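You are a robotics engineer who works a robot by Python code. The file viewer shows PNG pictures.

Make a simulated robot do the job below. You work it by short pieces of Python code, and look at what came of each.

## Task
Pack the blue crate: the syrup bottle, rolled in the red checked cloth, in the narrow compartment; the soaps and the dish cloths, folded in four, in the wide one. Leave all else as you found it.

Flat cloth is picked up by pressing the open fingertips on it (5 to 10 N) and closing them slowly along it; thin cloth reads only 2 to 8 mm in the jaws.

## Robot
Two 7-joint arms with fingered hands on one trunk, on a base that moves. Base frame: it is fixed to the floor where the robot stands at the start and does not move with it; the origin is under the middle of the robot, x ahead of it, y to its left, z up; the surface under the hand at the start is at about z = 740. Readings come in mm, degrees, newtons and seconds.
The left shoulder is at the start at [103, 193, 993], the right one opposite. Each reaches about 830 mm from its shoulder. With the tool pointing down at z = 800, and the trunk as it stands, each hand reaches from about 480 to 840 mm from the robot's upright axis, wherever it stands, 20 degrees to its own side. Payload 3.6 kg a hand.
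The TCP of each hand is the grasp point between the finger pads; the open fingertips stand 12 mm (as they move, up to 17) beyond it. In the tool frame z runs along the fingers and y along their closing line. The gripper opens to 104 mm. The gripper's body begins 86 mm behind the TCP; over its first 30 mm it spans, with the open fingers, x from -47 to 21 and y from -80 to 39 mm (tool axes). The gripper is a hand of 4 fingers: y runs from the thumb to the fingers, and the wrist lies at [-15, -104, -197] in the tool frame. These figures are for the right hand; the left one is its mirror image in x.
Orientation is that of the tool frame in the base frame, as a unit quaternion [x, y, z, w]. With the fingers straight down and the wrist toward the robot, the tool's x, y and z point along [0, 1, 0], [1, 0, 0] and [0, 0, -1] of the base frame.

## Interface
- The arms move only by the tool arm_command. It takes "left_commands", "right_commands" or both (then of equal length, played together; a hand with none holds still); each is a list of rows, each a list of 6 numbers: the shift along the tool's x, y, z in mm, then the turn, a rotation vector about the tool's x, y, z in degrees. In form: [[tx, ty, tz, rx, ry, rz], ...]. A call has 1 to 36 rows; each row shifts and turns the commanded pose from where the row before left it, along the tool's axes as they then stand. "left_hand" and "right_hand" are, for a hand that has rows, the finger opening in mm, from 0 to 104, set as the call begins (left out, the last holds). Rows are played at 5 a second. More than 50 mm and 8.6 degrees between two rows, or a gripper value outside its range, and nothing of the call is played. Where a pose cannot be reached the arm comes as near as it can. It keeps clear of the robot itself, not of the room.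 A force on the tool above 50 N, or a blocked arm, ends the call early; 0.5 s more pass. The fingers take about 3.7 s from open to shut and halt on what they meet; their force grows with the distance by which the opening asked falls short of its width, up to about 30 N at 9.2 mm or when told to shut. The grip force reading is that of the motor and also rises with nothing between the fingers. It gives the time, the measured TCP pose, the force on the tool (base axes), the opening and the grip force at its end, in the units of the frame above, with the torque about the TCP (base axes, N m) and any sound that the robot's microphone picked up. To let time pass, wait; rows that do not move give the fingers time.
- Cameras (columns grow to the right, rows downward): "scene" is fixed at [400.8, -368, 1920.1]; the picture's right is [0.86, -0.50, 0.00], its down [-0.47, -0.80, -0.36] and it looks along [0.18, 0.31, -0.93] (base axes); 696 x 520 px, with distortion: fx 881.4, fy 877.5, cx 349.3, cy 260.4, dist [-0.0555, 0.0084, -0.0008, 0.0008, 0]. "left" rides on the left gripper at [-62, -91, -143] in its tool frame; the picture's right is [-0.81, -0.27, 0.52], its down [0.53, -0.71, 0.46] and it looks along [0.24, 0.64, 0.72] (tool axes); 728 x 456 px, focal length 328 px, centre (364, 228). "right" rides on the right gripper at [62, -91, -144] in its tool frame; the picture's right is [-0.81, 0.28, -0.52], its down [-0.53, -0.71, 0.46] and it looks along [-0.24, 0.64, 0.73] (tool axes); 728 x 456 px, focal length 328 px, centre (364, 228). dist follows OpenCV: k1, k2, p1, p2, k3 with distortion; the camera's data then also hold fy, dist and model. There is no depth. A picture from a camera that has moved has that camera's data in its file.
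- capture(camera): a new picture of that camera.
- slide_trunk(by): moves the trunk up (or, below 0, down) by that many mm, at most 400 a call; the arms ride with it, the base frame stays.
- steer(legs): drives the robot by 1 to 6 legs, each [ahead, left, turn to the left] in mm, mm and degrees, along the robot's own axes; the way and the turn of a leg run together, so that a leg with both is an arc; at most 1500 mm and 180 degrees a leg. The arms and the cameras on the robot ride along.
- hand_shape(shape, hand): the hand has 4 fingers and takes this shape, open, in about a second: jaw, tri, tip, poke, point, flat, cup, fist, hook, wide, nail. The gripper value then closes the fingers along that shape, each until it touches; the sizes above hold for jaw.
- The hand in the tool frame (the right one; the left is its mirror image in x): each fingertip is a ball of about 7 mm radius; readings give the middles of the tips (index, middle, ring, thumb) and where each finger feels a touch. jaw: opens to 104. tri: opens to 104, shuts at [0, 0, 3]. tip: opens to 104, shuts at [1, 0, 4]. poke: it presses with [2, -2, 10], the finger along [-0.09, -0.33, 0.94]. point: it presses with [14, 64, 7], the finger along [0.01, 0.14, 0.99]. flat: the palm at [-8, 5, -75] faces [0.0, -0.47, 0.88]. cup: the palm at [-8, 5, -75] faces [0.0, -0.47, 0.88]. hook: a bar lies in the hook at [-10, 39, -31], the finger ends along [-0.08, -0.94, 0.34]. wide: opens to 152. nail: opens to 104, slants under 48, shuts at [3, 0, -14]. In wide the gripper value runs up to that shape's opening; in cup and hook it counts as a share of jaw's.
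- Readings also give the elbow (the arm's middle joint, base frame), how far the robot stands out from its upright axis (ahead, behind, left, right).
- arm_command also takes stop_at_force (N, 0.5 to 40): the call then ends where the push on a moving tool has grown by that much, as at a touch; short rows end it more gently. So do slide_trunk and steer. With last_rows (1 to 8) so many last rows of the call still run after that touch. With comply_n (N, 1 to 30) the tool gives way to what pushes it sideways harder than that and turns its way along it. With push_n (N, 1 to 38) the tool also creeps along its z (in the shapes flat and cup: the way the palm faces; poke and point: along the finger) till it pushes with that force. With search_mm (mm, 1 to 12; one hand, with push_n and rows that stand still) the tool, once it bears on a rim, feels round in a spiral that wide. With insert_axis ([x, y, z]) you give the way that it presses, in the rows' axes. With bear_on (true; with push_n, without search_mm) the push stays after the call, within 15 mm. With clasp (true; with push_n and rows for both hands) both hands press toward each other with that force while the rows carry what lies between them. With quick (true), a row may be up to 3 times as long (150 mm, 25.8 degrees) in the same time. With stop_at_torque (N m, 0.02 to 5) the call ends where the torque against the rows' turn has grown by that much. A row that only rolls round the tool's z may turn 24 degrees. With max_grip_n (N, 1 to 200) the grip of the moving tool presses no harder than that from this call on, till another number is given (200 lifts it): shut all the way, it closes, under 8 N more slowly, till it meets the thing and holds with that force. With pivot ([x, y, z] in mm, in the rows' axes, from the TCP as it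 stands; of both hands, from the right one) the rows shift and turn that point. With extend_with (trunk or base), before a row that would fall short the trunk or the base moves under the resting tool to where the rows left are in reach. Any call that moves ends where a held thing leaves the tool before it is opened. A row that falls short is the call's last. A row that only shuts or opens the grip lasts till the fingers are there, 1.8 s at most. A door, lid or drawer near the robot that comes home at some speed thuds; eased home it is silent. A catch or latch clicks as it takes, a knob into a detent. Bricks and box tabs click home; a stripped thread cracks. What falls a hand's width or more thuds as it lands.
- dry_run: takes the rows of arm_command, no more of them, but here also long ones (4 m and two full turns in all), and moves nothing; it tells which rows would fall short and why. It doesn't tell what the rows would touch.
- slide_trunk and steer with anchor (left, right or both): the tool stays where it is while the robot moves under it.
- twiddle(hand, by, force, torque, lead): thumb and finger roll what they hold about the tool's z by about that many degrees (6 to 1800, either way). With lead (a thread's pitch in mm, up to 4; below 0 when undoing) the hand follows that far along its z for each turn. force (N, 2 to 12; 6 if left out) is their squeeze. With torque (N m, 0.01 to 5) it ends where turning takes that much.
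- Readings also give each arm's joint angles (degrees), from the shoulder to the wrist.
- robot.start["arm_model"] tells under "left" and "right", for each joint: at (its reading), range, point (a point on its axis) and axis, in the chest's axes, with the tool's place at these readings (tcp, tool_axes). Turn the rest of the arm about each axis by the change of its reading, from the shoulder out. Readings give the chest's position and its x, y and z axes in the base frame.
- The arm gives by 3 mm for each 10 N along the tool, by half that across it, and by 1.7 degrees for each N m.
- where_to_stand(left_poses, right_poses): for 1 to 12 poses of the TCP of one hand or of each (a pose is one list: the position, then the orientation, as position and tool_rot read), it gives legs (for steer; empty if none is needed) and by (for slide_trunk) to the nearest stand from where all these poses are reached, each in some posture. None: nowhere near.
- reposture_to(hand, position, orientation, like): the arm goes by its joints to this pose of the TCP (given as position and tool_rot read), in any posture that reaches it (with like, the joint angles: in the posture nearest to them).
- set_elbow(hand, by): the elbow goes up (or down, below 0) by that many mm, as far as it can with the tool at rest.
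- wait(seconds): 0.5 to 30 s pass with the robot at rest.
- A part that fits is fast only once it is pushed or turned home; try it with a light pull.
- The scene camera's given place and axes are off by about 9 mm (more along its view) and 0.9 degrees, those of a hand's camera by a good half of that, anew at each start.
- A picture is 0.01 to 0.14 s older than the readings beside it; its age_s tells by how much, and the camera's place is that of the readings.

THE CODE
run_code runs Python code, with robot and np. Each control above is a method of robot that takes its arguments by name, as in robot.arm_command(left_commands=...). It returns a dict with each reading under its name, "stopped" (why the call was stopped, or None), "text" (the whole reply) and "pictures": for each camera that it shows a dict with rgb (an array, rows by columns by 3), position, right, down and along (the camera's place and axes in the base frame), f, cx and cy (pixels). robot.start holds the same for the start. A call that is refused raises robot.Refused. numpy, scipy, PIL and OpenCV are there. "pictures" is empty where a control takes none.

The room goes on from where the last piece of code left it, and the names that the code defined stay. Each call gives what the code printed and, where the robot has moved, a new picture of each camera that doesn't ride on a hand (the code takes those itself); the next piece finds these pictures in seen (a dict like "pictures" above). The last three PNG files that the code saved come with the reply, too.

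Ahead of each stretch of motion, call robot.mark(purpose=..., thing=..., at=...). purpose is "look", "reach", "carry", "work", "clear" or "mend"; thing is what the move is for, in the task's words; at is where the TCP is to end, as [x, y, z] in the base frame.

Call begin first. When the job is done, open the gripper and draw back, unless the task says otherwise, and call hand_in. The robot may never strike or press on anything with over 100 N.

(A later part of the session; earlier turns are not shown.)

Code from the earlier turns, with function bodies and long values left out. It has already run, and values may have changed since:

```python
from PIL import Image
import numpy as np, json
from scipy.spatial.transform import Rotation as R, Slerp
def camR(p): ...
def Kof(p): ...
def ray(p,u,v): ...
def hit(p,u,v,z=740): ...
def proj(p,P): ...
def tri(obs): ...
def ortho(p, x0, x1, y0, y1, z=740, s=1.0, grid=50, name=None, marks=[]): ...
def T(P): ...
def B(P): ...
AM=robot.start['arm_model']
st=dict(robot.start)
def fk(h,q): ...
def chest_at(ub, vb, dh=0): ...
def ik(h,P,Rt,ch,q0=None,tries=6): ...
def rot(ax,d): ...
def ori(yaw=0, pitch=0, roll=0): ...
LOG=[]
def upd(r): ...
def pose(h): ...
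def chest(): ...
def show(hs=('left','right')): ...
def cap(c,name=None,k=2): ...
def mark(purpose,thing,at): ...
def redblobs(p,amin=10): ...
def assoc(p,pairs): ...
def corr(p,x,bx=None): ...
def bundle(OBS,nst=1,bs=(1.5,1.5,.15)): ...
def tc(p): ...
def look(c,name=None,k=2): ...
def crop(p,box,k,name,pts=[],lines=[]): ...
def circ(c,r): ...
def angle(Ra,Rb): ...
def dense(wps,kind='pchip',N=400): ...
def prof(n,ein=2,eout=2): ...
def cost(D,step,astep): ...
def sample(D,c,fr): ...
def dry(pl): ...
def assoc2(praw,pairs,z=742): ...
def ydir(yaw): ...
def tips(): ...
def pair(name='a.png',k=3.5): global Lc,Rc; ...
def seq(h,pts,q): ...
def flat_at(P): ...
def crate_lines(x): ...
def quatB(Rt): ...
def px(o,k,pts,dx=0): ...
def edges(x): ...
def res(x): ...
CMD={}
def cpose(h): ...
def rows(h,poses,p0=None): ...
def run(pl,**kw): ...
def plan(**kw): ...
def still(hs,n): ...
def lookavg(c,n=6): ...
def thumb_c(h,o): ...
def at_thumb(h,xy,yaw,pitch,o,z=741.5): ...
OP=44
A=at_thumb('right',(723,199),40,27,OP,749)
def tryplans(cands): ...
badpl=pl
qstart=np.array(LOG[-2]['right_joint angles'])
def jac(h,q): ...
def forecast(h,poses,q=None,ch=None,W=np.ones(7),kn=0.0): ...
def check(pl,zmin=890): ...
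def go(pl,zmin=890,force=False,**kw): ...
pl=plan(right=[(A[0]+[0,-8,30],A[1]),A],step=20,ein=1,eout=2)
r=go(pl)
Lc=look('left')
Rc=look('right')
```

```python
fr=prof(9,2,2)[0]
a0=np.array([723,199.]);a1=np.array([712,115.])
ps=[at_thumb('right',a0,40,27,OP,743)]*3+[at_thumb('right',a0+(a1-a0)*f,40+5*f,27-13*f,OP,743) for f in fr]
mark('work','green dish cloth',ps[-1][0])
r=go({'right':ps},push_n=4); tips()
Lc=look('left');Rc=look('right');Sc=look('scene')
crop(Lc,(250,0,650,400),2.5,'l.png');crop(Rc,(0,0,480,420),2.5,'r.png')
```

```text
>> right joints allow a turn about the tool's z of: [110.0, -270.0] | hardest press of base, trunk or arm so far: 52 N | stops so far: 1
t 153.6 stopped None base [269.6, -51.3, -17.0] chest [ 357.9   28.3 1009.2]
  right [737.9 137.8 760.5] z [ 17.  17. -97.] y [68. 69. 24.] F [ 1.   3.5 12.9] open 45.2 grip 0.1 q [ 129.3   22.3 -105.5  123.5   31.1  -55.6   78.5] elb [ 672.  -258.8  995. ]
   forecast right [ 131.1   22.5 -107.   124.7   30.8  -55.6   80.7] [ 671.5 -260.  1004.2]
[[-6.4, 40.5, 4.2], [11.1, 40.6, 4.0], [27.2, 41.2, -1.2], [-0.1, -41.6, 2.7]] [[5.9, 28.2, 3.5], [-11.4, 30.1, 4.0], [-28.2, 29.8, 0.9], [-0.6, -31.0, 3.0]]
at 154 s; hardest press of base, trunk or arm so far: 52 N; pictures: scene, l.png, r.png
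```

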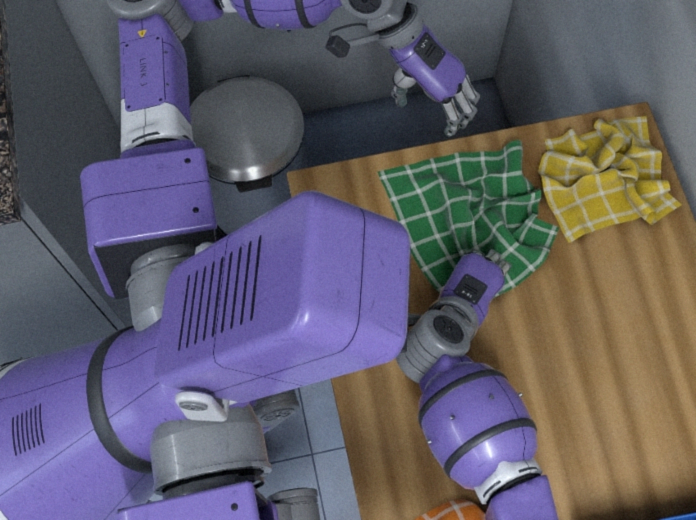

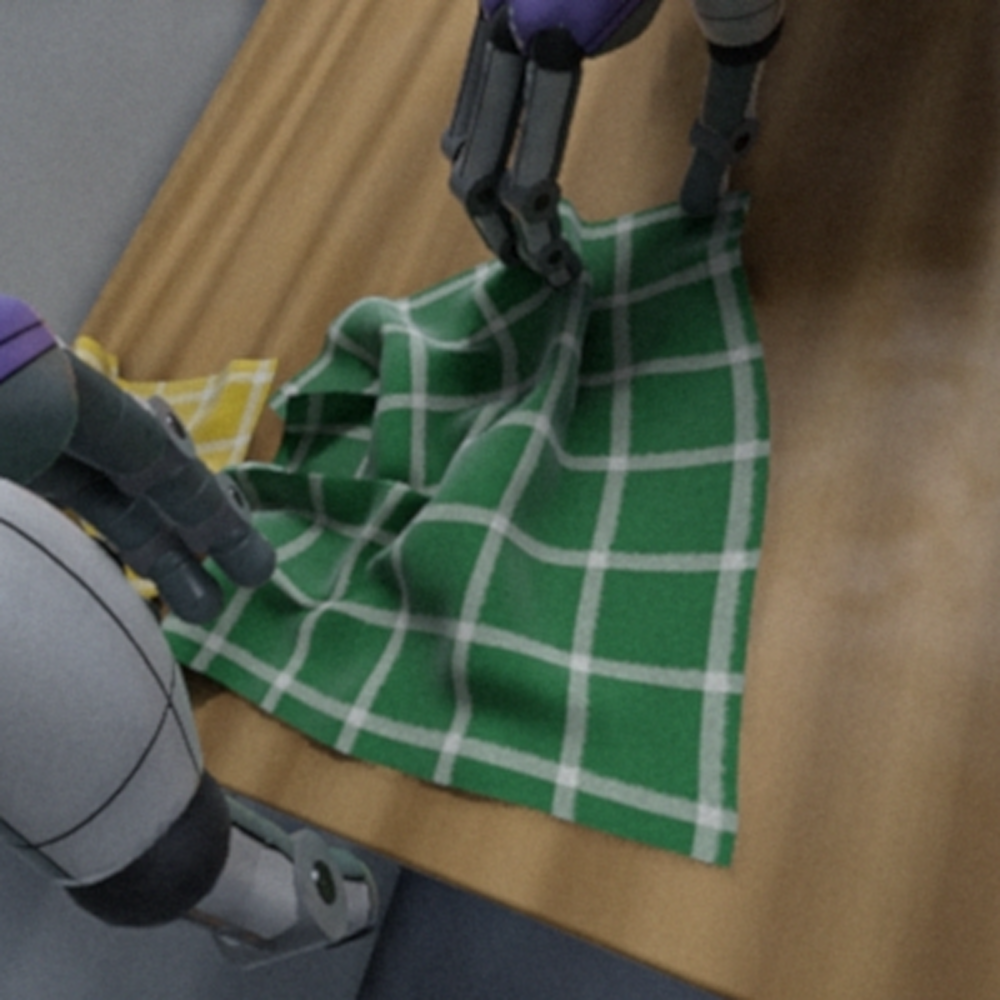

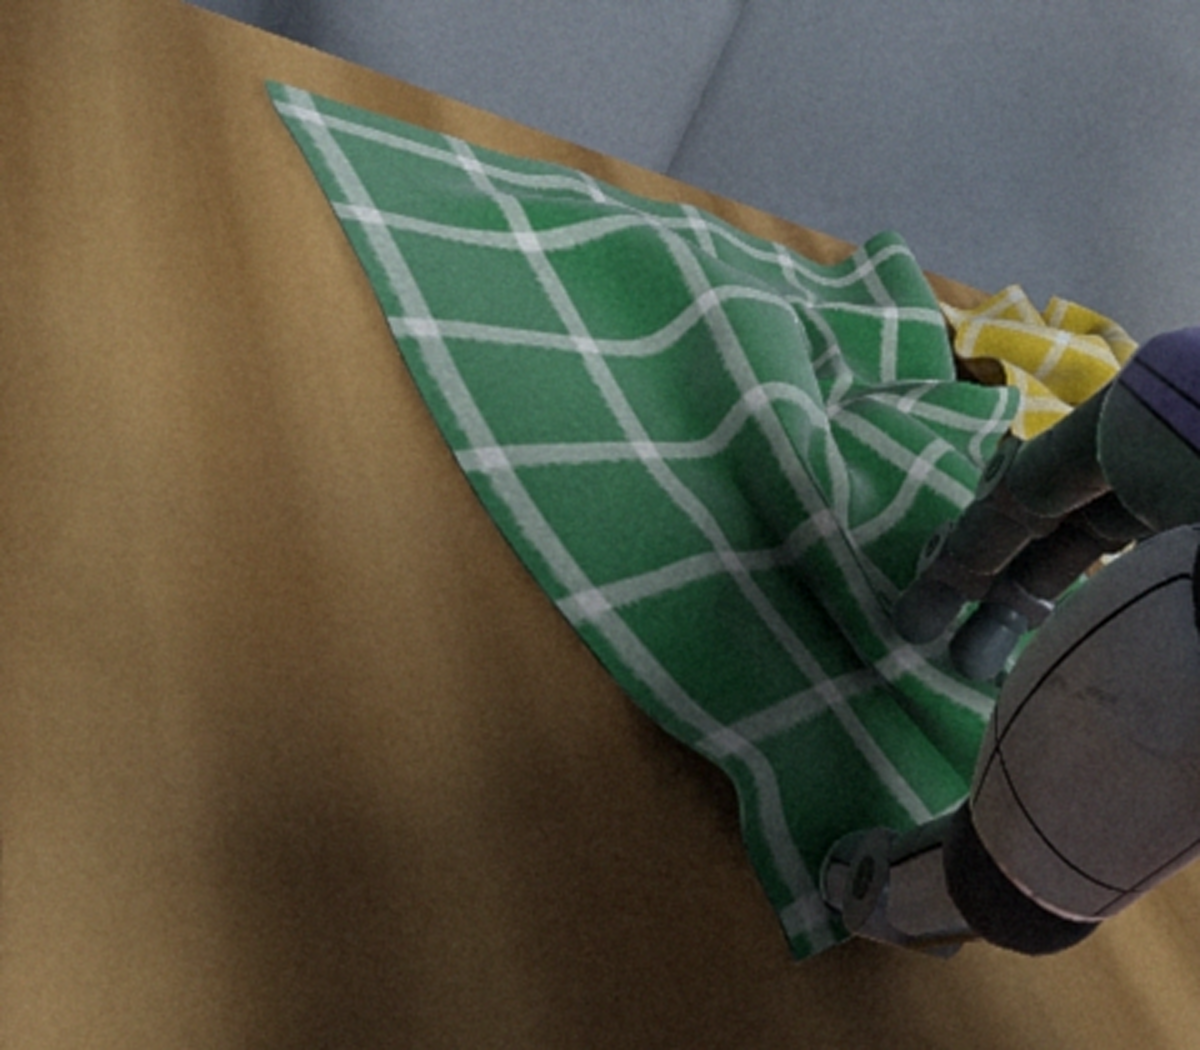

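```python
Image.fromarray(np.hstack([ortho(Lc,640,920,80,400,z=741.5,s=2.8,grid=20),ortho(Rc,640,920,80,400,z=741.5,s=2.8,grid=20)])).save('a.png')
p,q=pose('right'); print('thumb contact',p+q@thumb_c('right',44))
```

```text
thumb contact [714.7 118.9 741.2]
at 154 s; hardest press of base, trunk or arm so far: 52 N; pictures: a.png
```

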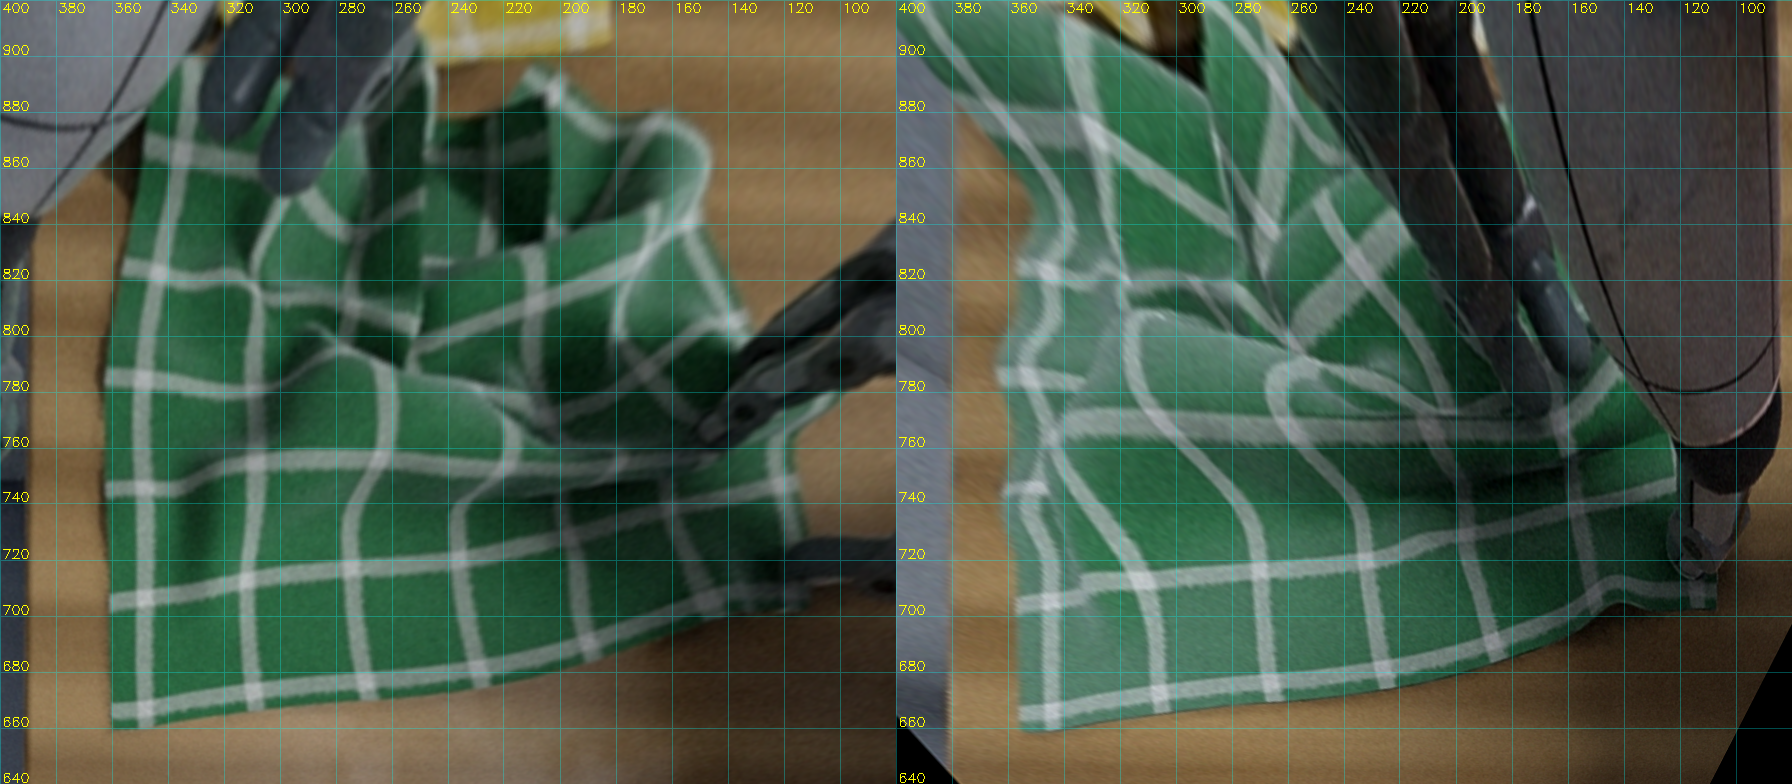

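```python
fr=prof(7,1,2)[0]
a0=np.array([714.7,118.9]);a1=np.array([692,114.])
ps=[at_thumb('right',a0+(a1-a0)*min(1,f*1.3),45+3*f,14-11*f**1.5,OP,741.2+1.0*min(1,3*f)) for f in fr]
r=go({'right':ps},push_n=4); tips()
Lc=look('left');Rc=look('right')
Image.fromarray(np.hstack([ortho(Lc,640,920,80,400,z=741.5,s=2.8,grid=20),ortho(Rc,640,920,80,400,z=741.5,s=2.8,grid=20)])).save('a.png')
p,q=pose('right'); print('thumb contact',p+q@thumb_c('right',44))
crop(Rc,(0,0,480,420),2.5,'r.png')
```

```text
>> right joints allow a turn about the tool's z of: [120.0, -30.0] | hardest press of base, trunk or arm so far: 52 N | stops so far: 1
t 155.5 stopped None base [269.6, -51.3, -17.0] chest [ 358.4   28.2 1009.1]
  right [716.2 134.7 754. ] z [   4.    4. -100.] y [67. 74.  5.] F [1.1 0.4 2.9] open 45.6 grip 0.0 q [ 134.1   18.4 -105.9  120.7   48.9  -55.7   70.7] elb [ 677.3 -238.4 1021. ]
   forecast right [ 135.    18.1 -106.6  120.4   49.4  -54.7   70.9] [ 676.1 -236.4 1025.8]
[[-6.4, 40.5, 4.2], [11.1, 40.6, 4.0], [27.2, 41.2, -1.2], [-0.1, -41.6, 2.7]] [[5.5, 27.8, 4.3], [-10.8, 29.3, 3.5], [-27.8, 29.1, 1.5], [-0.5, -32.6, 2.3]]
thumb contact [691.7 112.6 740.8]
at 156 s; hardest press of base, trunk or arm so far: 52 N; pictures: scene, a.png, r.png
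```

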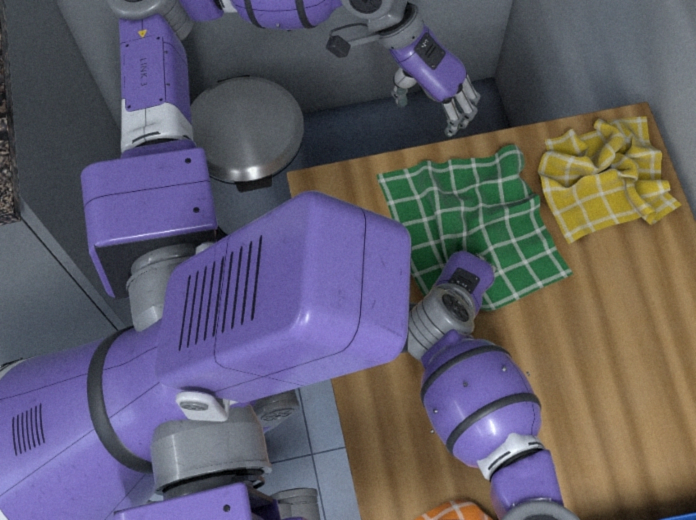

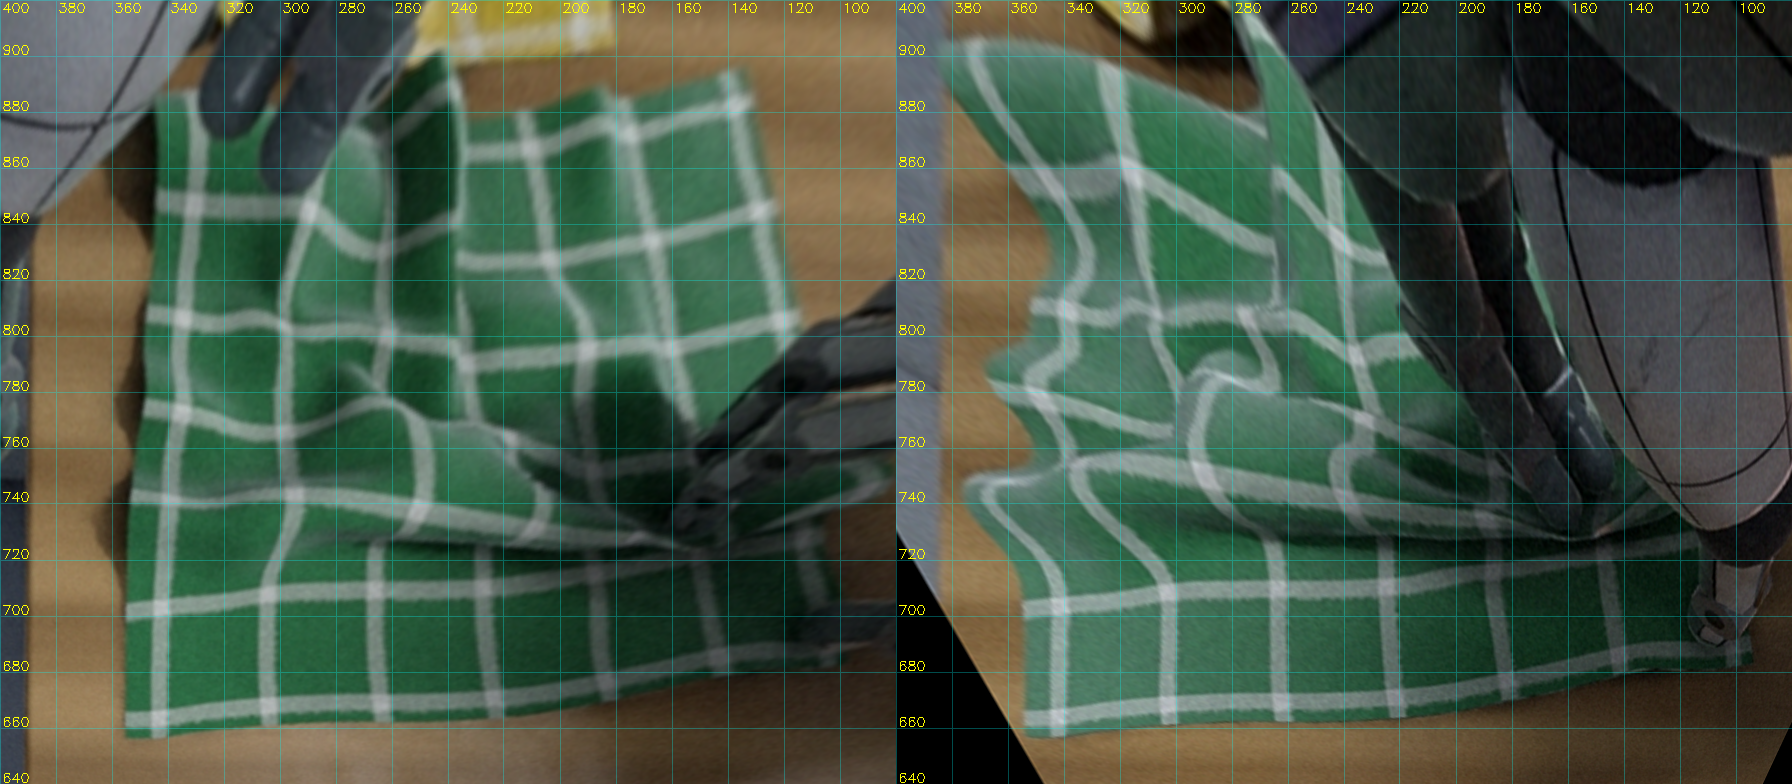

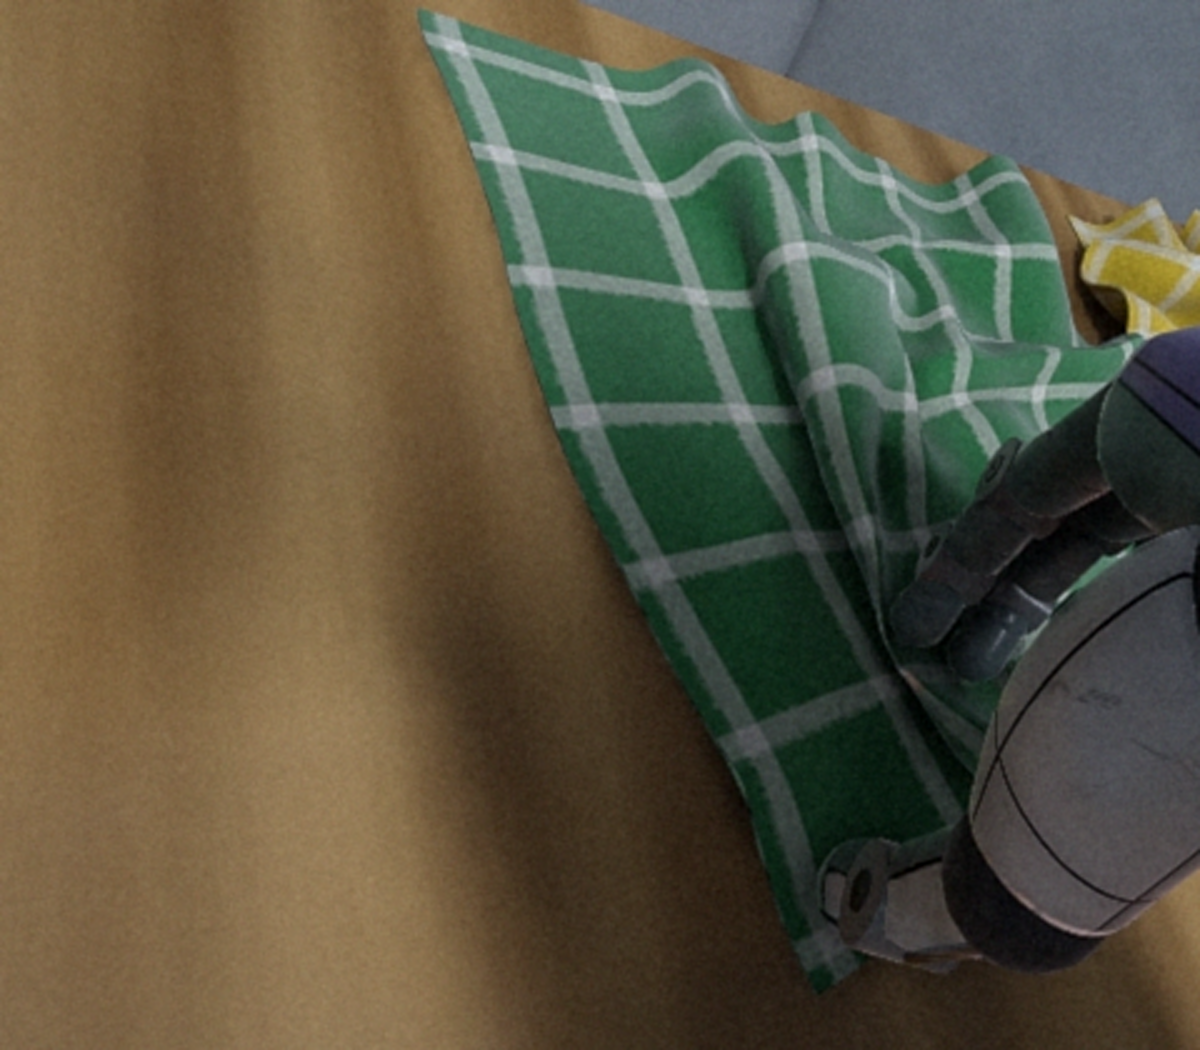

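```python
a0=np.array([691.7,112.6])
yp=[(49,8),(52,14),(57,17),(64,17),(71,16),(78,13),(84,9),(88,5),(90,2),(90,1)]
ps=[at_thumb('right',a0,y,p_,OP,741.3) for y,p_ in yp]
print(forecast('right',ps)[-1])
BL=at_thumb('left',(668,343),-87,0,OP,748)
plL=plan(left=[(BL[0]+[8,15,45],ori(-78)),BL],step=30,ein=2,eout=3)
for x in forecast('left',plL['left'])[::2]: print(*x)
r=go({'right':ps},push_n=4); tips()
Lc=look('left');Rc=look('right')
crop(Lc,(250,0,650,400),2.5,'l.png');crop(Rc,(0,0,480,420),2.5,'r.png')
```

```text
(array([ 169.4,   -7.5, -146. ,  109.1,   60.7,   15.5,   57.4]), array([ 620.1, -109.1, 1181.3]), array([710. ,  37.9, 948.8]))
[121.8  92.2 -72.5 113.1 111.  -66.7 -27.4] [ 393.9  533.4 1003.7] [ 667.7  456.  1056.9]
[121.   92.5 -73.7 114.5 116.5 -68.4 -38.8] [ 392.6  533.5 1003. ] [ 666.6  450.5 1046.2]
[118.5  91.5 -76.7 116.3 120.3 -68.8 -52.1] [398.1 533.2 999.9] [ 670.7  437.2 1016.8]
[114.9  88.8 -80.4 116.9 120.6 -67.3 -62.8] [412.3 531.9 993.4] [679.2 420.9 976.7]
[113.   87.4 -82.2 116.5 119.9 -65.9 -66.5] [419.6 530.8 989.4] [682.8 414.8 956.7]
Traceback (most recent call last):
  File "code66", line 9, in <module>
    r=go({'right':ps},push_n=4); tips()
  File "code62", line 12, in go
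    info={} if force else check(pl,zmin)
                          ~~~~~^^^^^^^^^
  File "code62", line 9, in check
    raise RuntimeError(f'{h} forecast: margins {mg} elbow zmin {E[:,2].min():.0f} j2max {Qs[:,1].max():.0f} end {F[-1]}')
RuntimeError: right forecast: margins [  0.6  15.5   1.   16.3 102.6  60.2  97.8] elbow zmin 990 j2max 28 end (array([ 169.4,   -7.5, -146. ,  109.1,   60.7,   15.5,   57.4]), array([ 620.1, -109.1, 1181.3]), array([710. ,  37.9, 948.8]))
at 156 s; hardest press of base, trunk or arm so far: 52 N; pictures: none, as the robot has not moved
```

```python
def elbow_to(h,z,q=None,ch=None):
    q=np.array(st[h+'_joint angles'] if q is None else q,float); ch=ch or chest()
    P0,Q0,_,_=jac(h,q)
    for it in range(400):
        p,r_,J,pt=jac(h,q); ez=(ch[0]+ch[1]@pt[3])[2]
        if abs(ez-z)<2: break
        n=np.linalg.svd(J)[2][-1]; dz=(ch[1]@(jac(h,q+n*0.5)[3][3]-pt[3]))[2]
        e=np.r_[P0-p,200*R.from_matrix(Q0@r_.T).as_rotvec()]
        q=q+n*np.sign(dz)*np.sign(z-ez)*0.6+np.degrees(np.linalg.pinv(J)@e)
    return q
for z in (960,930,900):
    q=elbow_to('right',z); F=forecast('right',ps,q); print(z,q,'->',F[-1][0],F[-1][1],min(f[1][2] for f in F))
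```

```text
960 [121.6  20.5 -93.9 120.7  47.4 -65.2  60.9] -> [ 140.6   16.7 -112.7  109.1   97.4  -30.4   -2.6] [ 674.4 -230.  1052.4] 938.1554160164185
930 [115.5  20.6 -88.  120.7  46.1 -69.8  56.3] -> [ 131.    19.5 -102.1  109.1   89.9  -40.6   -1.5] [ 676.1 -243.7 1006.3] 911.8686067337395
900 [109.   20.  -81.7 120.7  44.4 -74.4  51.5] -> [122.4  20.6 -92.7 109.1  84.7 -49.3  -2. ] [ 673.3 -248.7  965.7] 883.8904878441906
at 156 s; hardest press of base, trunk or arm so far: 52 N; pictures: none, as the robot has not moved
```

```python
r=upd(robot.set_elbow(hand='right',by=-70)); CMD.pop('right',None); show(['right'])
r=go({'right':ps},push_n=4); tips()
Lc=look('left');Rc=look('right')
Image.fromarray(np.hstack([ortho(Lc,640,820,80,400,z=741.5,s=2.8,grid=20),ortho(Rc,640,820,80,400,z=741.5,s=2.8,grid=20)])).save('a.png')
crop(Rc,(0,0,480,420),2.5,'r.png')
```

```text
t 156.8 stopped None base [269.6, -51.3, -17.0] chest [ 358.4   28.  1008.6]
  right [715.5 134.5 754.4] z [   3.    4. -100.] y [67. 74.  5.] F [ 0.3 -0.9  4.2] open 44.5 grip 0.0 q [120.6  20.5 -92.7 120.8  47.5 -66.2  59.9] elb [ 672.  -248.4  956. ]
>> right joints allow a turn about the tool's z of: [0.0, -170.0] | hardest press of base, trunk or arm so far: 52 N | stops so far: 1
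t 159.3 stopped None base [269.6, -51.3, -17.0] chest [ 358.7   28.1 1008.6]
  right [695.4 145.2 753.8] z [  -0.    2. -100.] y [  0. 100.   2.] F [ 0.5 -0.3  0.3] open 45.2 grip 0.2 q [ 136.9   18.3 -108.3  109.3   93.6  -34.5   -1.2] elb [ 676.  -237.7 1033. ]
   forecast right [ 138.6   17.5 -110.2  109.1   95.6  -32.8   -2.1] [ 675.2 -233.9 1041.8]
[[-6.4, 40.5, 4.2], [11.1, 40.6, 4.0], [27.2, 41.2, -1.2], [-0.1, -41.6, 2.7]] [[6.7, 28.7, 4.6], [-10.8, 29.3, 3.5], [-27.8, 29.1, 1.5], [0.1, -32.5, 2.6]]
at 160 s; hardest press of base, trunk or arm so far: 52 N; pictures: scene, a.png, r.png
```

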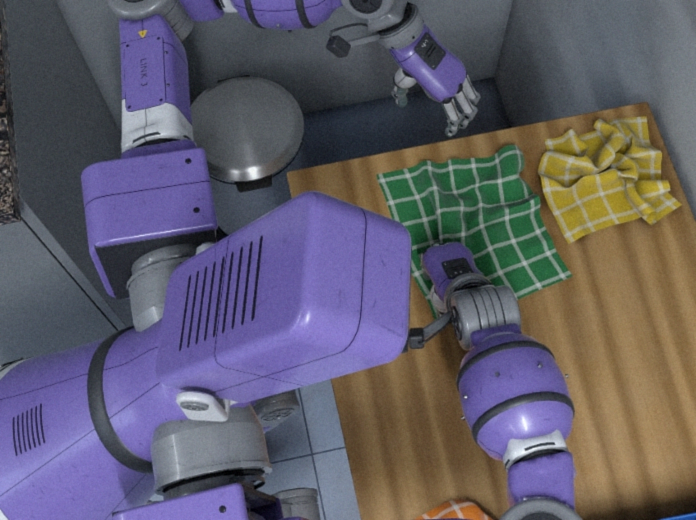

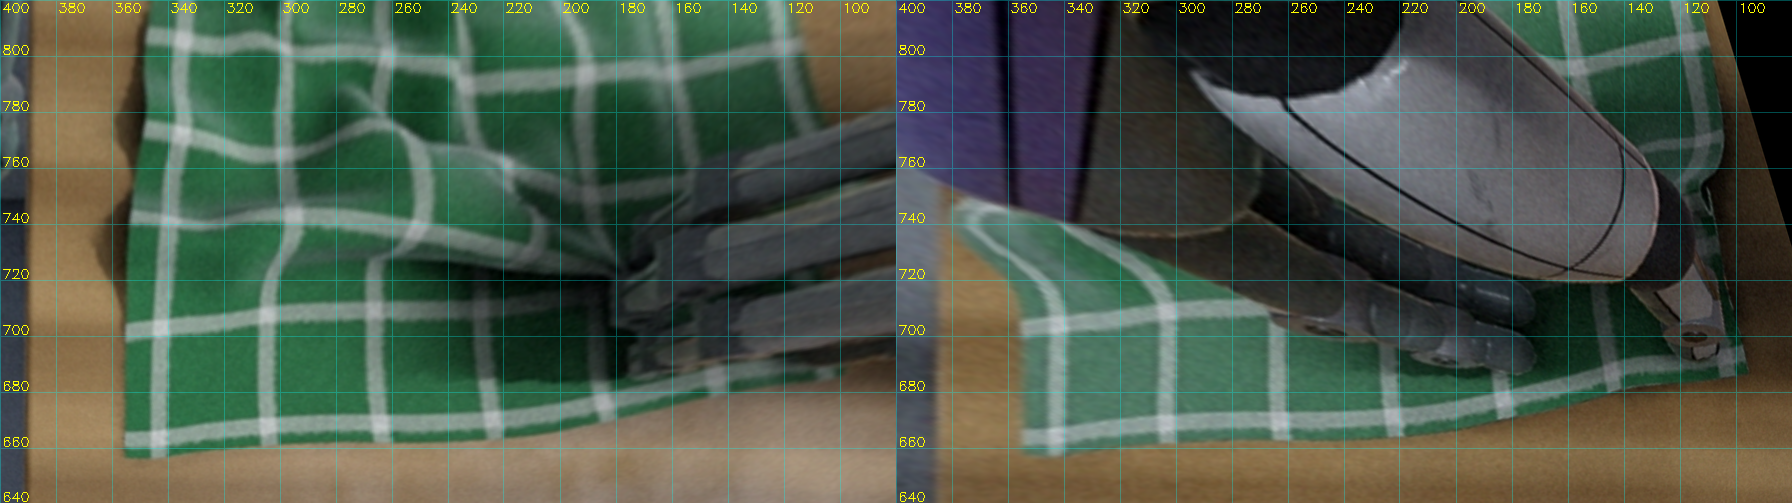

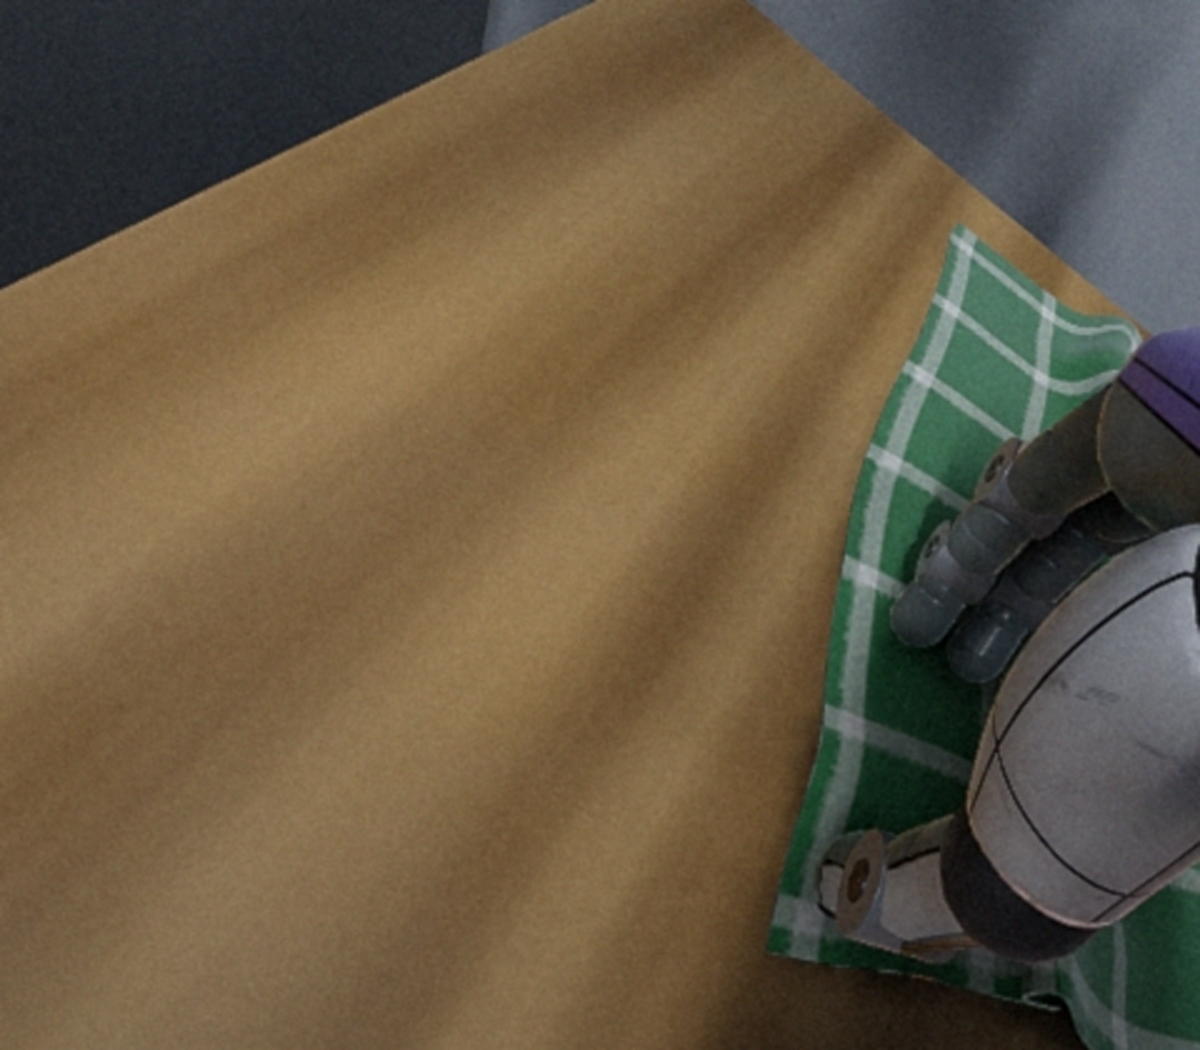

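```python
mark('reach','green dish cloth',BL[0])
r=go(plL,lh=OP)
def press(hs,n=5,F=8,drot=None):
    a={h+'_commands':[[0,0,0,(drot or {}).get(h,0) if i==0 else 0,0,0] for i in range(n)] for h in hs}
    r=upd(robot.arm_command(**a,push_n=F)); [CMD.pop(h,None) for h in hs]; show(hs); return r
def pinch(hs,o,shift=0.85,F=8):
    n=int(np.ceil(o/5.6)); d=o/2*shift/n
    rw=[[0,d,0,0,0,0]]*n+[[0]*6]*3
    a={h+'_commands':rw for h in hs}; a.update({h+'_hand':0 for h in hs})
    r=upd(robot.arm_command(**a,push_n=F,max_grip_n=200)); [CMD.pop(h,None) for h in hs]; show(hs); tips(); return r
mark('work','green dish cloth',BL[0]-[0,0,7])
r=press(['left','right'],5,8,{'right':1.0}); tips()
pair('a.png')
```

```text
>> left joints allow a turn about the tool's z of: [150.0, -70.0] | hardest press of base, trunk or arm so far: 52 N | stops so far: 1
t 161.7 stopped None base [269.6, -51.3, -17.0] chest [ 358.7   28.1 1008.6]
  left [673.2 309.3 759.2] z [   0.    0. -100.] y [   5. -100.   -0.] F [-0.2  0.3  0.3] open 43.1 grip 0.0 q [110.2  87.5 -79.1 116.8 119.6 -66.  -66.2] elb [419.1 530.7 988. ]
   forecast left [113.1  87.5 -82.1 116.6 119.9 -66.  -66.5] [419.5 530.8 989. ]
t 163.2 stopped None base [269.6, -51.3, -17.0] chest [ 358.    27.9 1008.7]
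  left [672.5 309.1 752.6] z [   0.    0. -100.] y [   5. -100.   -0.] F [-0.3  0.9  7.4] open 43.9 grip 0.0 q [109.2  87.3 -79.4 116.5 119.4 -64.9 -67. ] elb [420.1 531.  987. ]
  right [695.2 145.7 752.5] z [  -0.    0. -100.] y [  1. 100.   0.] F [ 0.7 -0.9  7.8] open 44.6 grip 0.0 q [ 136.9   17.5 -108.3  108.7   94.   -35.5   -1. ] elb [ 676.8 -233.3 1034. ]
[[-6.0, 29.1, 3.5], [10.8, 29.5, 3.4], [26.9, 30.4, 0.9], [-0.1, -30.3, 3.4]] [[6.7, 28.7, 4.6], [-10.8, 29.3, 3.5], [-27.8, 29.1, 1.5], [-0.4, -30.6, 4.0]]
at 163 s; hardest press of base, trunk or arm so far: 52 N; pictures: scene, a.png
```

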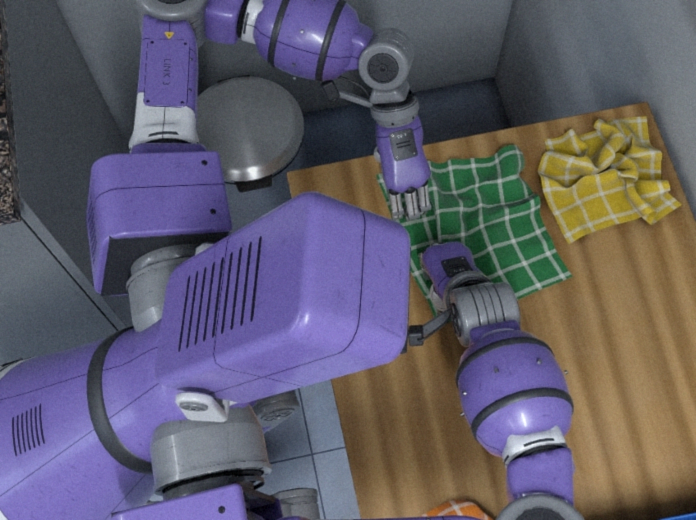

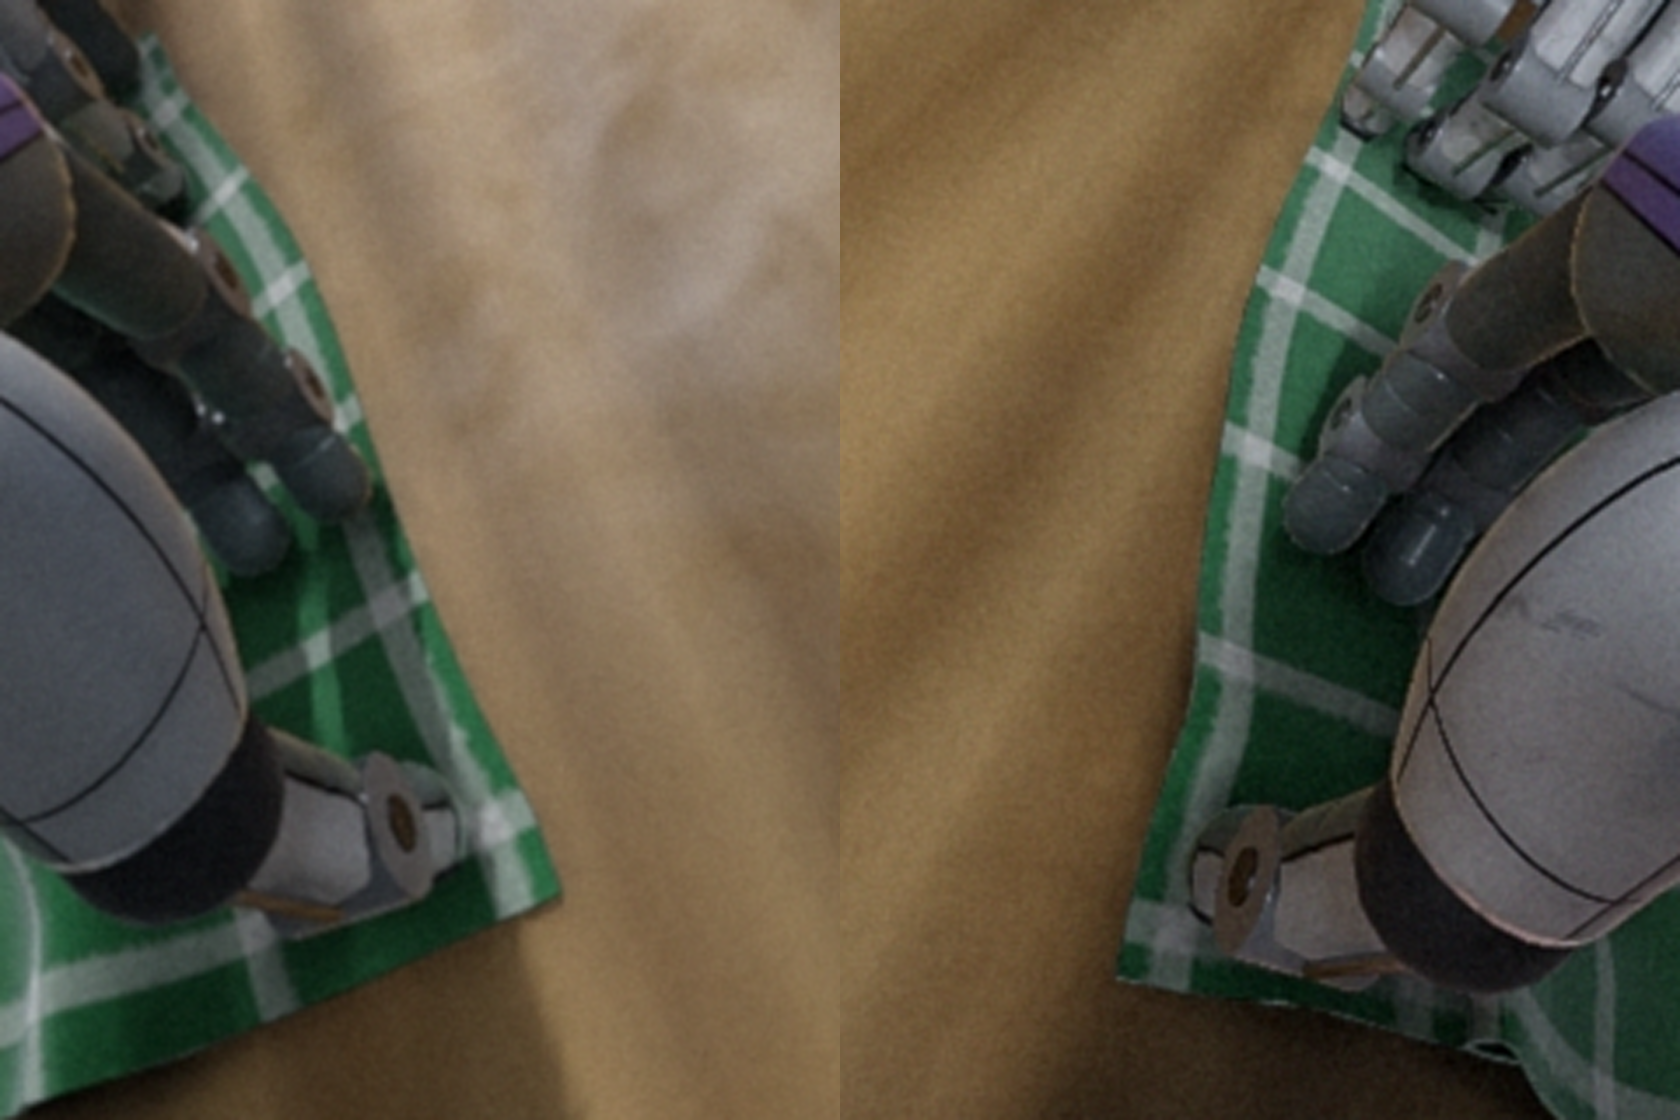

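```python
r=pinch(['left','right'],OP,1.05)
pair('a.png')
pL,qL=pose('left');pR,qR=pose('right')
pl=plan(left=[(pL+[6,0,32],qL)],right=[(pR+[3,2,32],qR)],step=12,ein=2,eout=0)
r=go(pl);tips();pair('b.png')
```

```text
t 165.9 stopped None base [269.6, -51.3, -17.0] chest [ 358.1   27.9 1008.7]
  left [674.3 286.6 753. ] z [   0.    0. -100.] y [   6. -100.   -0.] F [-0.2  0.7  7.1] open 0.0 grip 30.3 q [109.   85.1 -78.8 119.1 116.8 -63.3 -61.9] elb [431.1 529.2 984. ]
  right [695.4 169.  752.6] z [  -0.    0. -100.] y [  1. 100.   0.] F [ 0.5 -0.6  5.9] open 0.0 grip 29.2 q [ 136.3   13.4 -107.4  105.5   93.3  -36.     0.7] elb [ 680.8 -212.2 1032. ]
[[-6.4, 2.5, 3.2], [10.7, 0.6, 4.8], [26.7, 0.4, 0.2], [1.7, -8.3, 4.9]] [[6.0, 2.6, 3.9], [-11.2, 0.5, 4.2], [-27.7, -0.4, 0.7], [0.7, -9.2, 2.5]]
>> left joints allow a turn about the tool's z of: [150.0, -60.0] | right joints allow a turn about the tool's z of: [140.0, -110.0] | hardest press of base, trunk or arm so far: 52 N | stops so far: 1
t 167.3 stopped None base [269.6, -51.3, -17.0] chest [ 358.7   28.1 1008.6]
  left [680.  286.6 782.6] z [   0.    0. -100.] y [   6. -100.   -0.] F [ 0.2 -0.2 -0.2] open 0.0 grip 30.5 q [111.4  84.7 -75.4 118.5 118.7 -67.7 -59.4] elb [434.6 528.1 987. ]
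  right [698.8 170.4 781.6] z [  -0.    0. -100.] y [  1. 100.   0.] F [-0.1  0.3 -0.5] open 0.0 grip 29.8 q [ 138.1   14.  -103.9  105.2   97.2  -39.4   -1.1] elb [ 679.5 -214.7 1043. ]
   forecast left [112.4  84.6 -76.  118.5 118.8 -68.  -59.1] [434.3 528.  987.6]
   forecast right [ 138.8   13.9 -104.2  105.2   98.   -39.1   -1.3] [ 678.  -213.9 1046.8]
[[-6.4, 2.5, 3.2], [10.7, 1.6, 4.4], [26.7, 0.4, 0.2], [1.7, -8.3, 4.9]] [[6.0, 2.6, 3.9], [-11.0, 0.3, 4.5], [-27.7, -0.4, 0.7], [0.7, -9.2, 2.5]]
at 168 s; hardest press of base, trunk or arm so far: 52 N; pictures: scene, a.png, b.png
```

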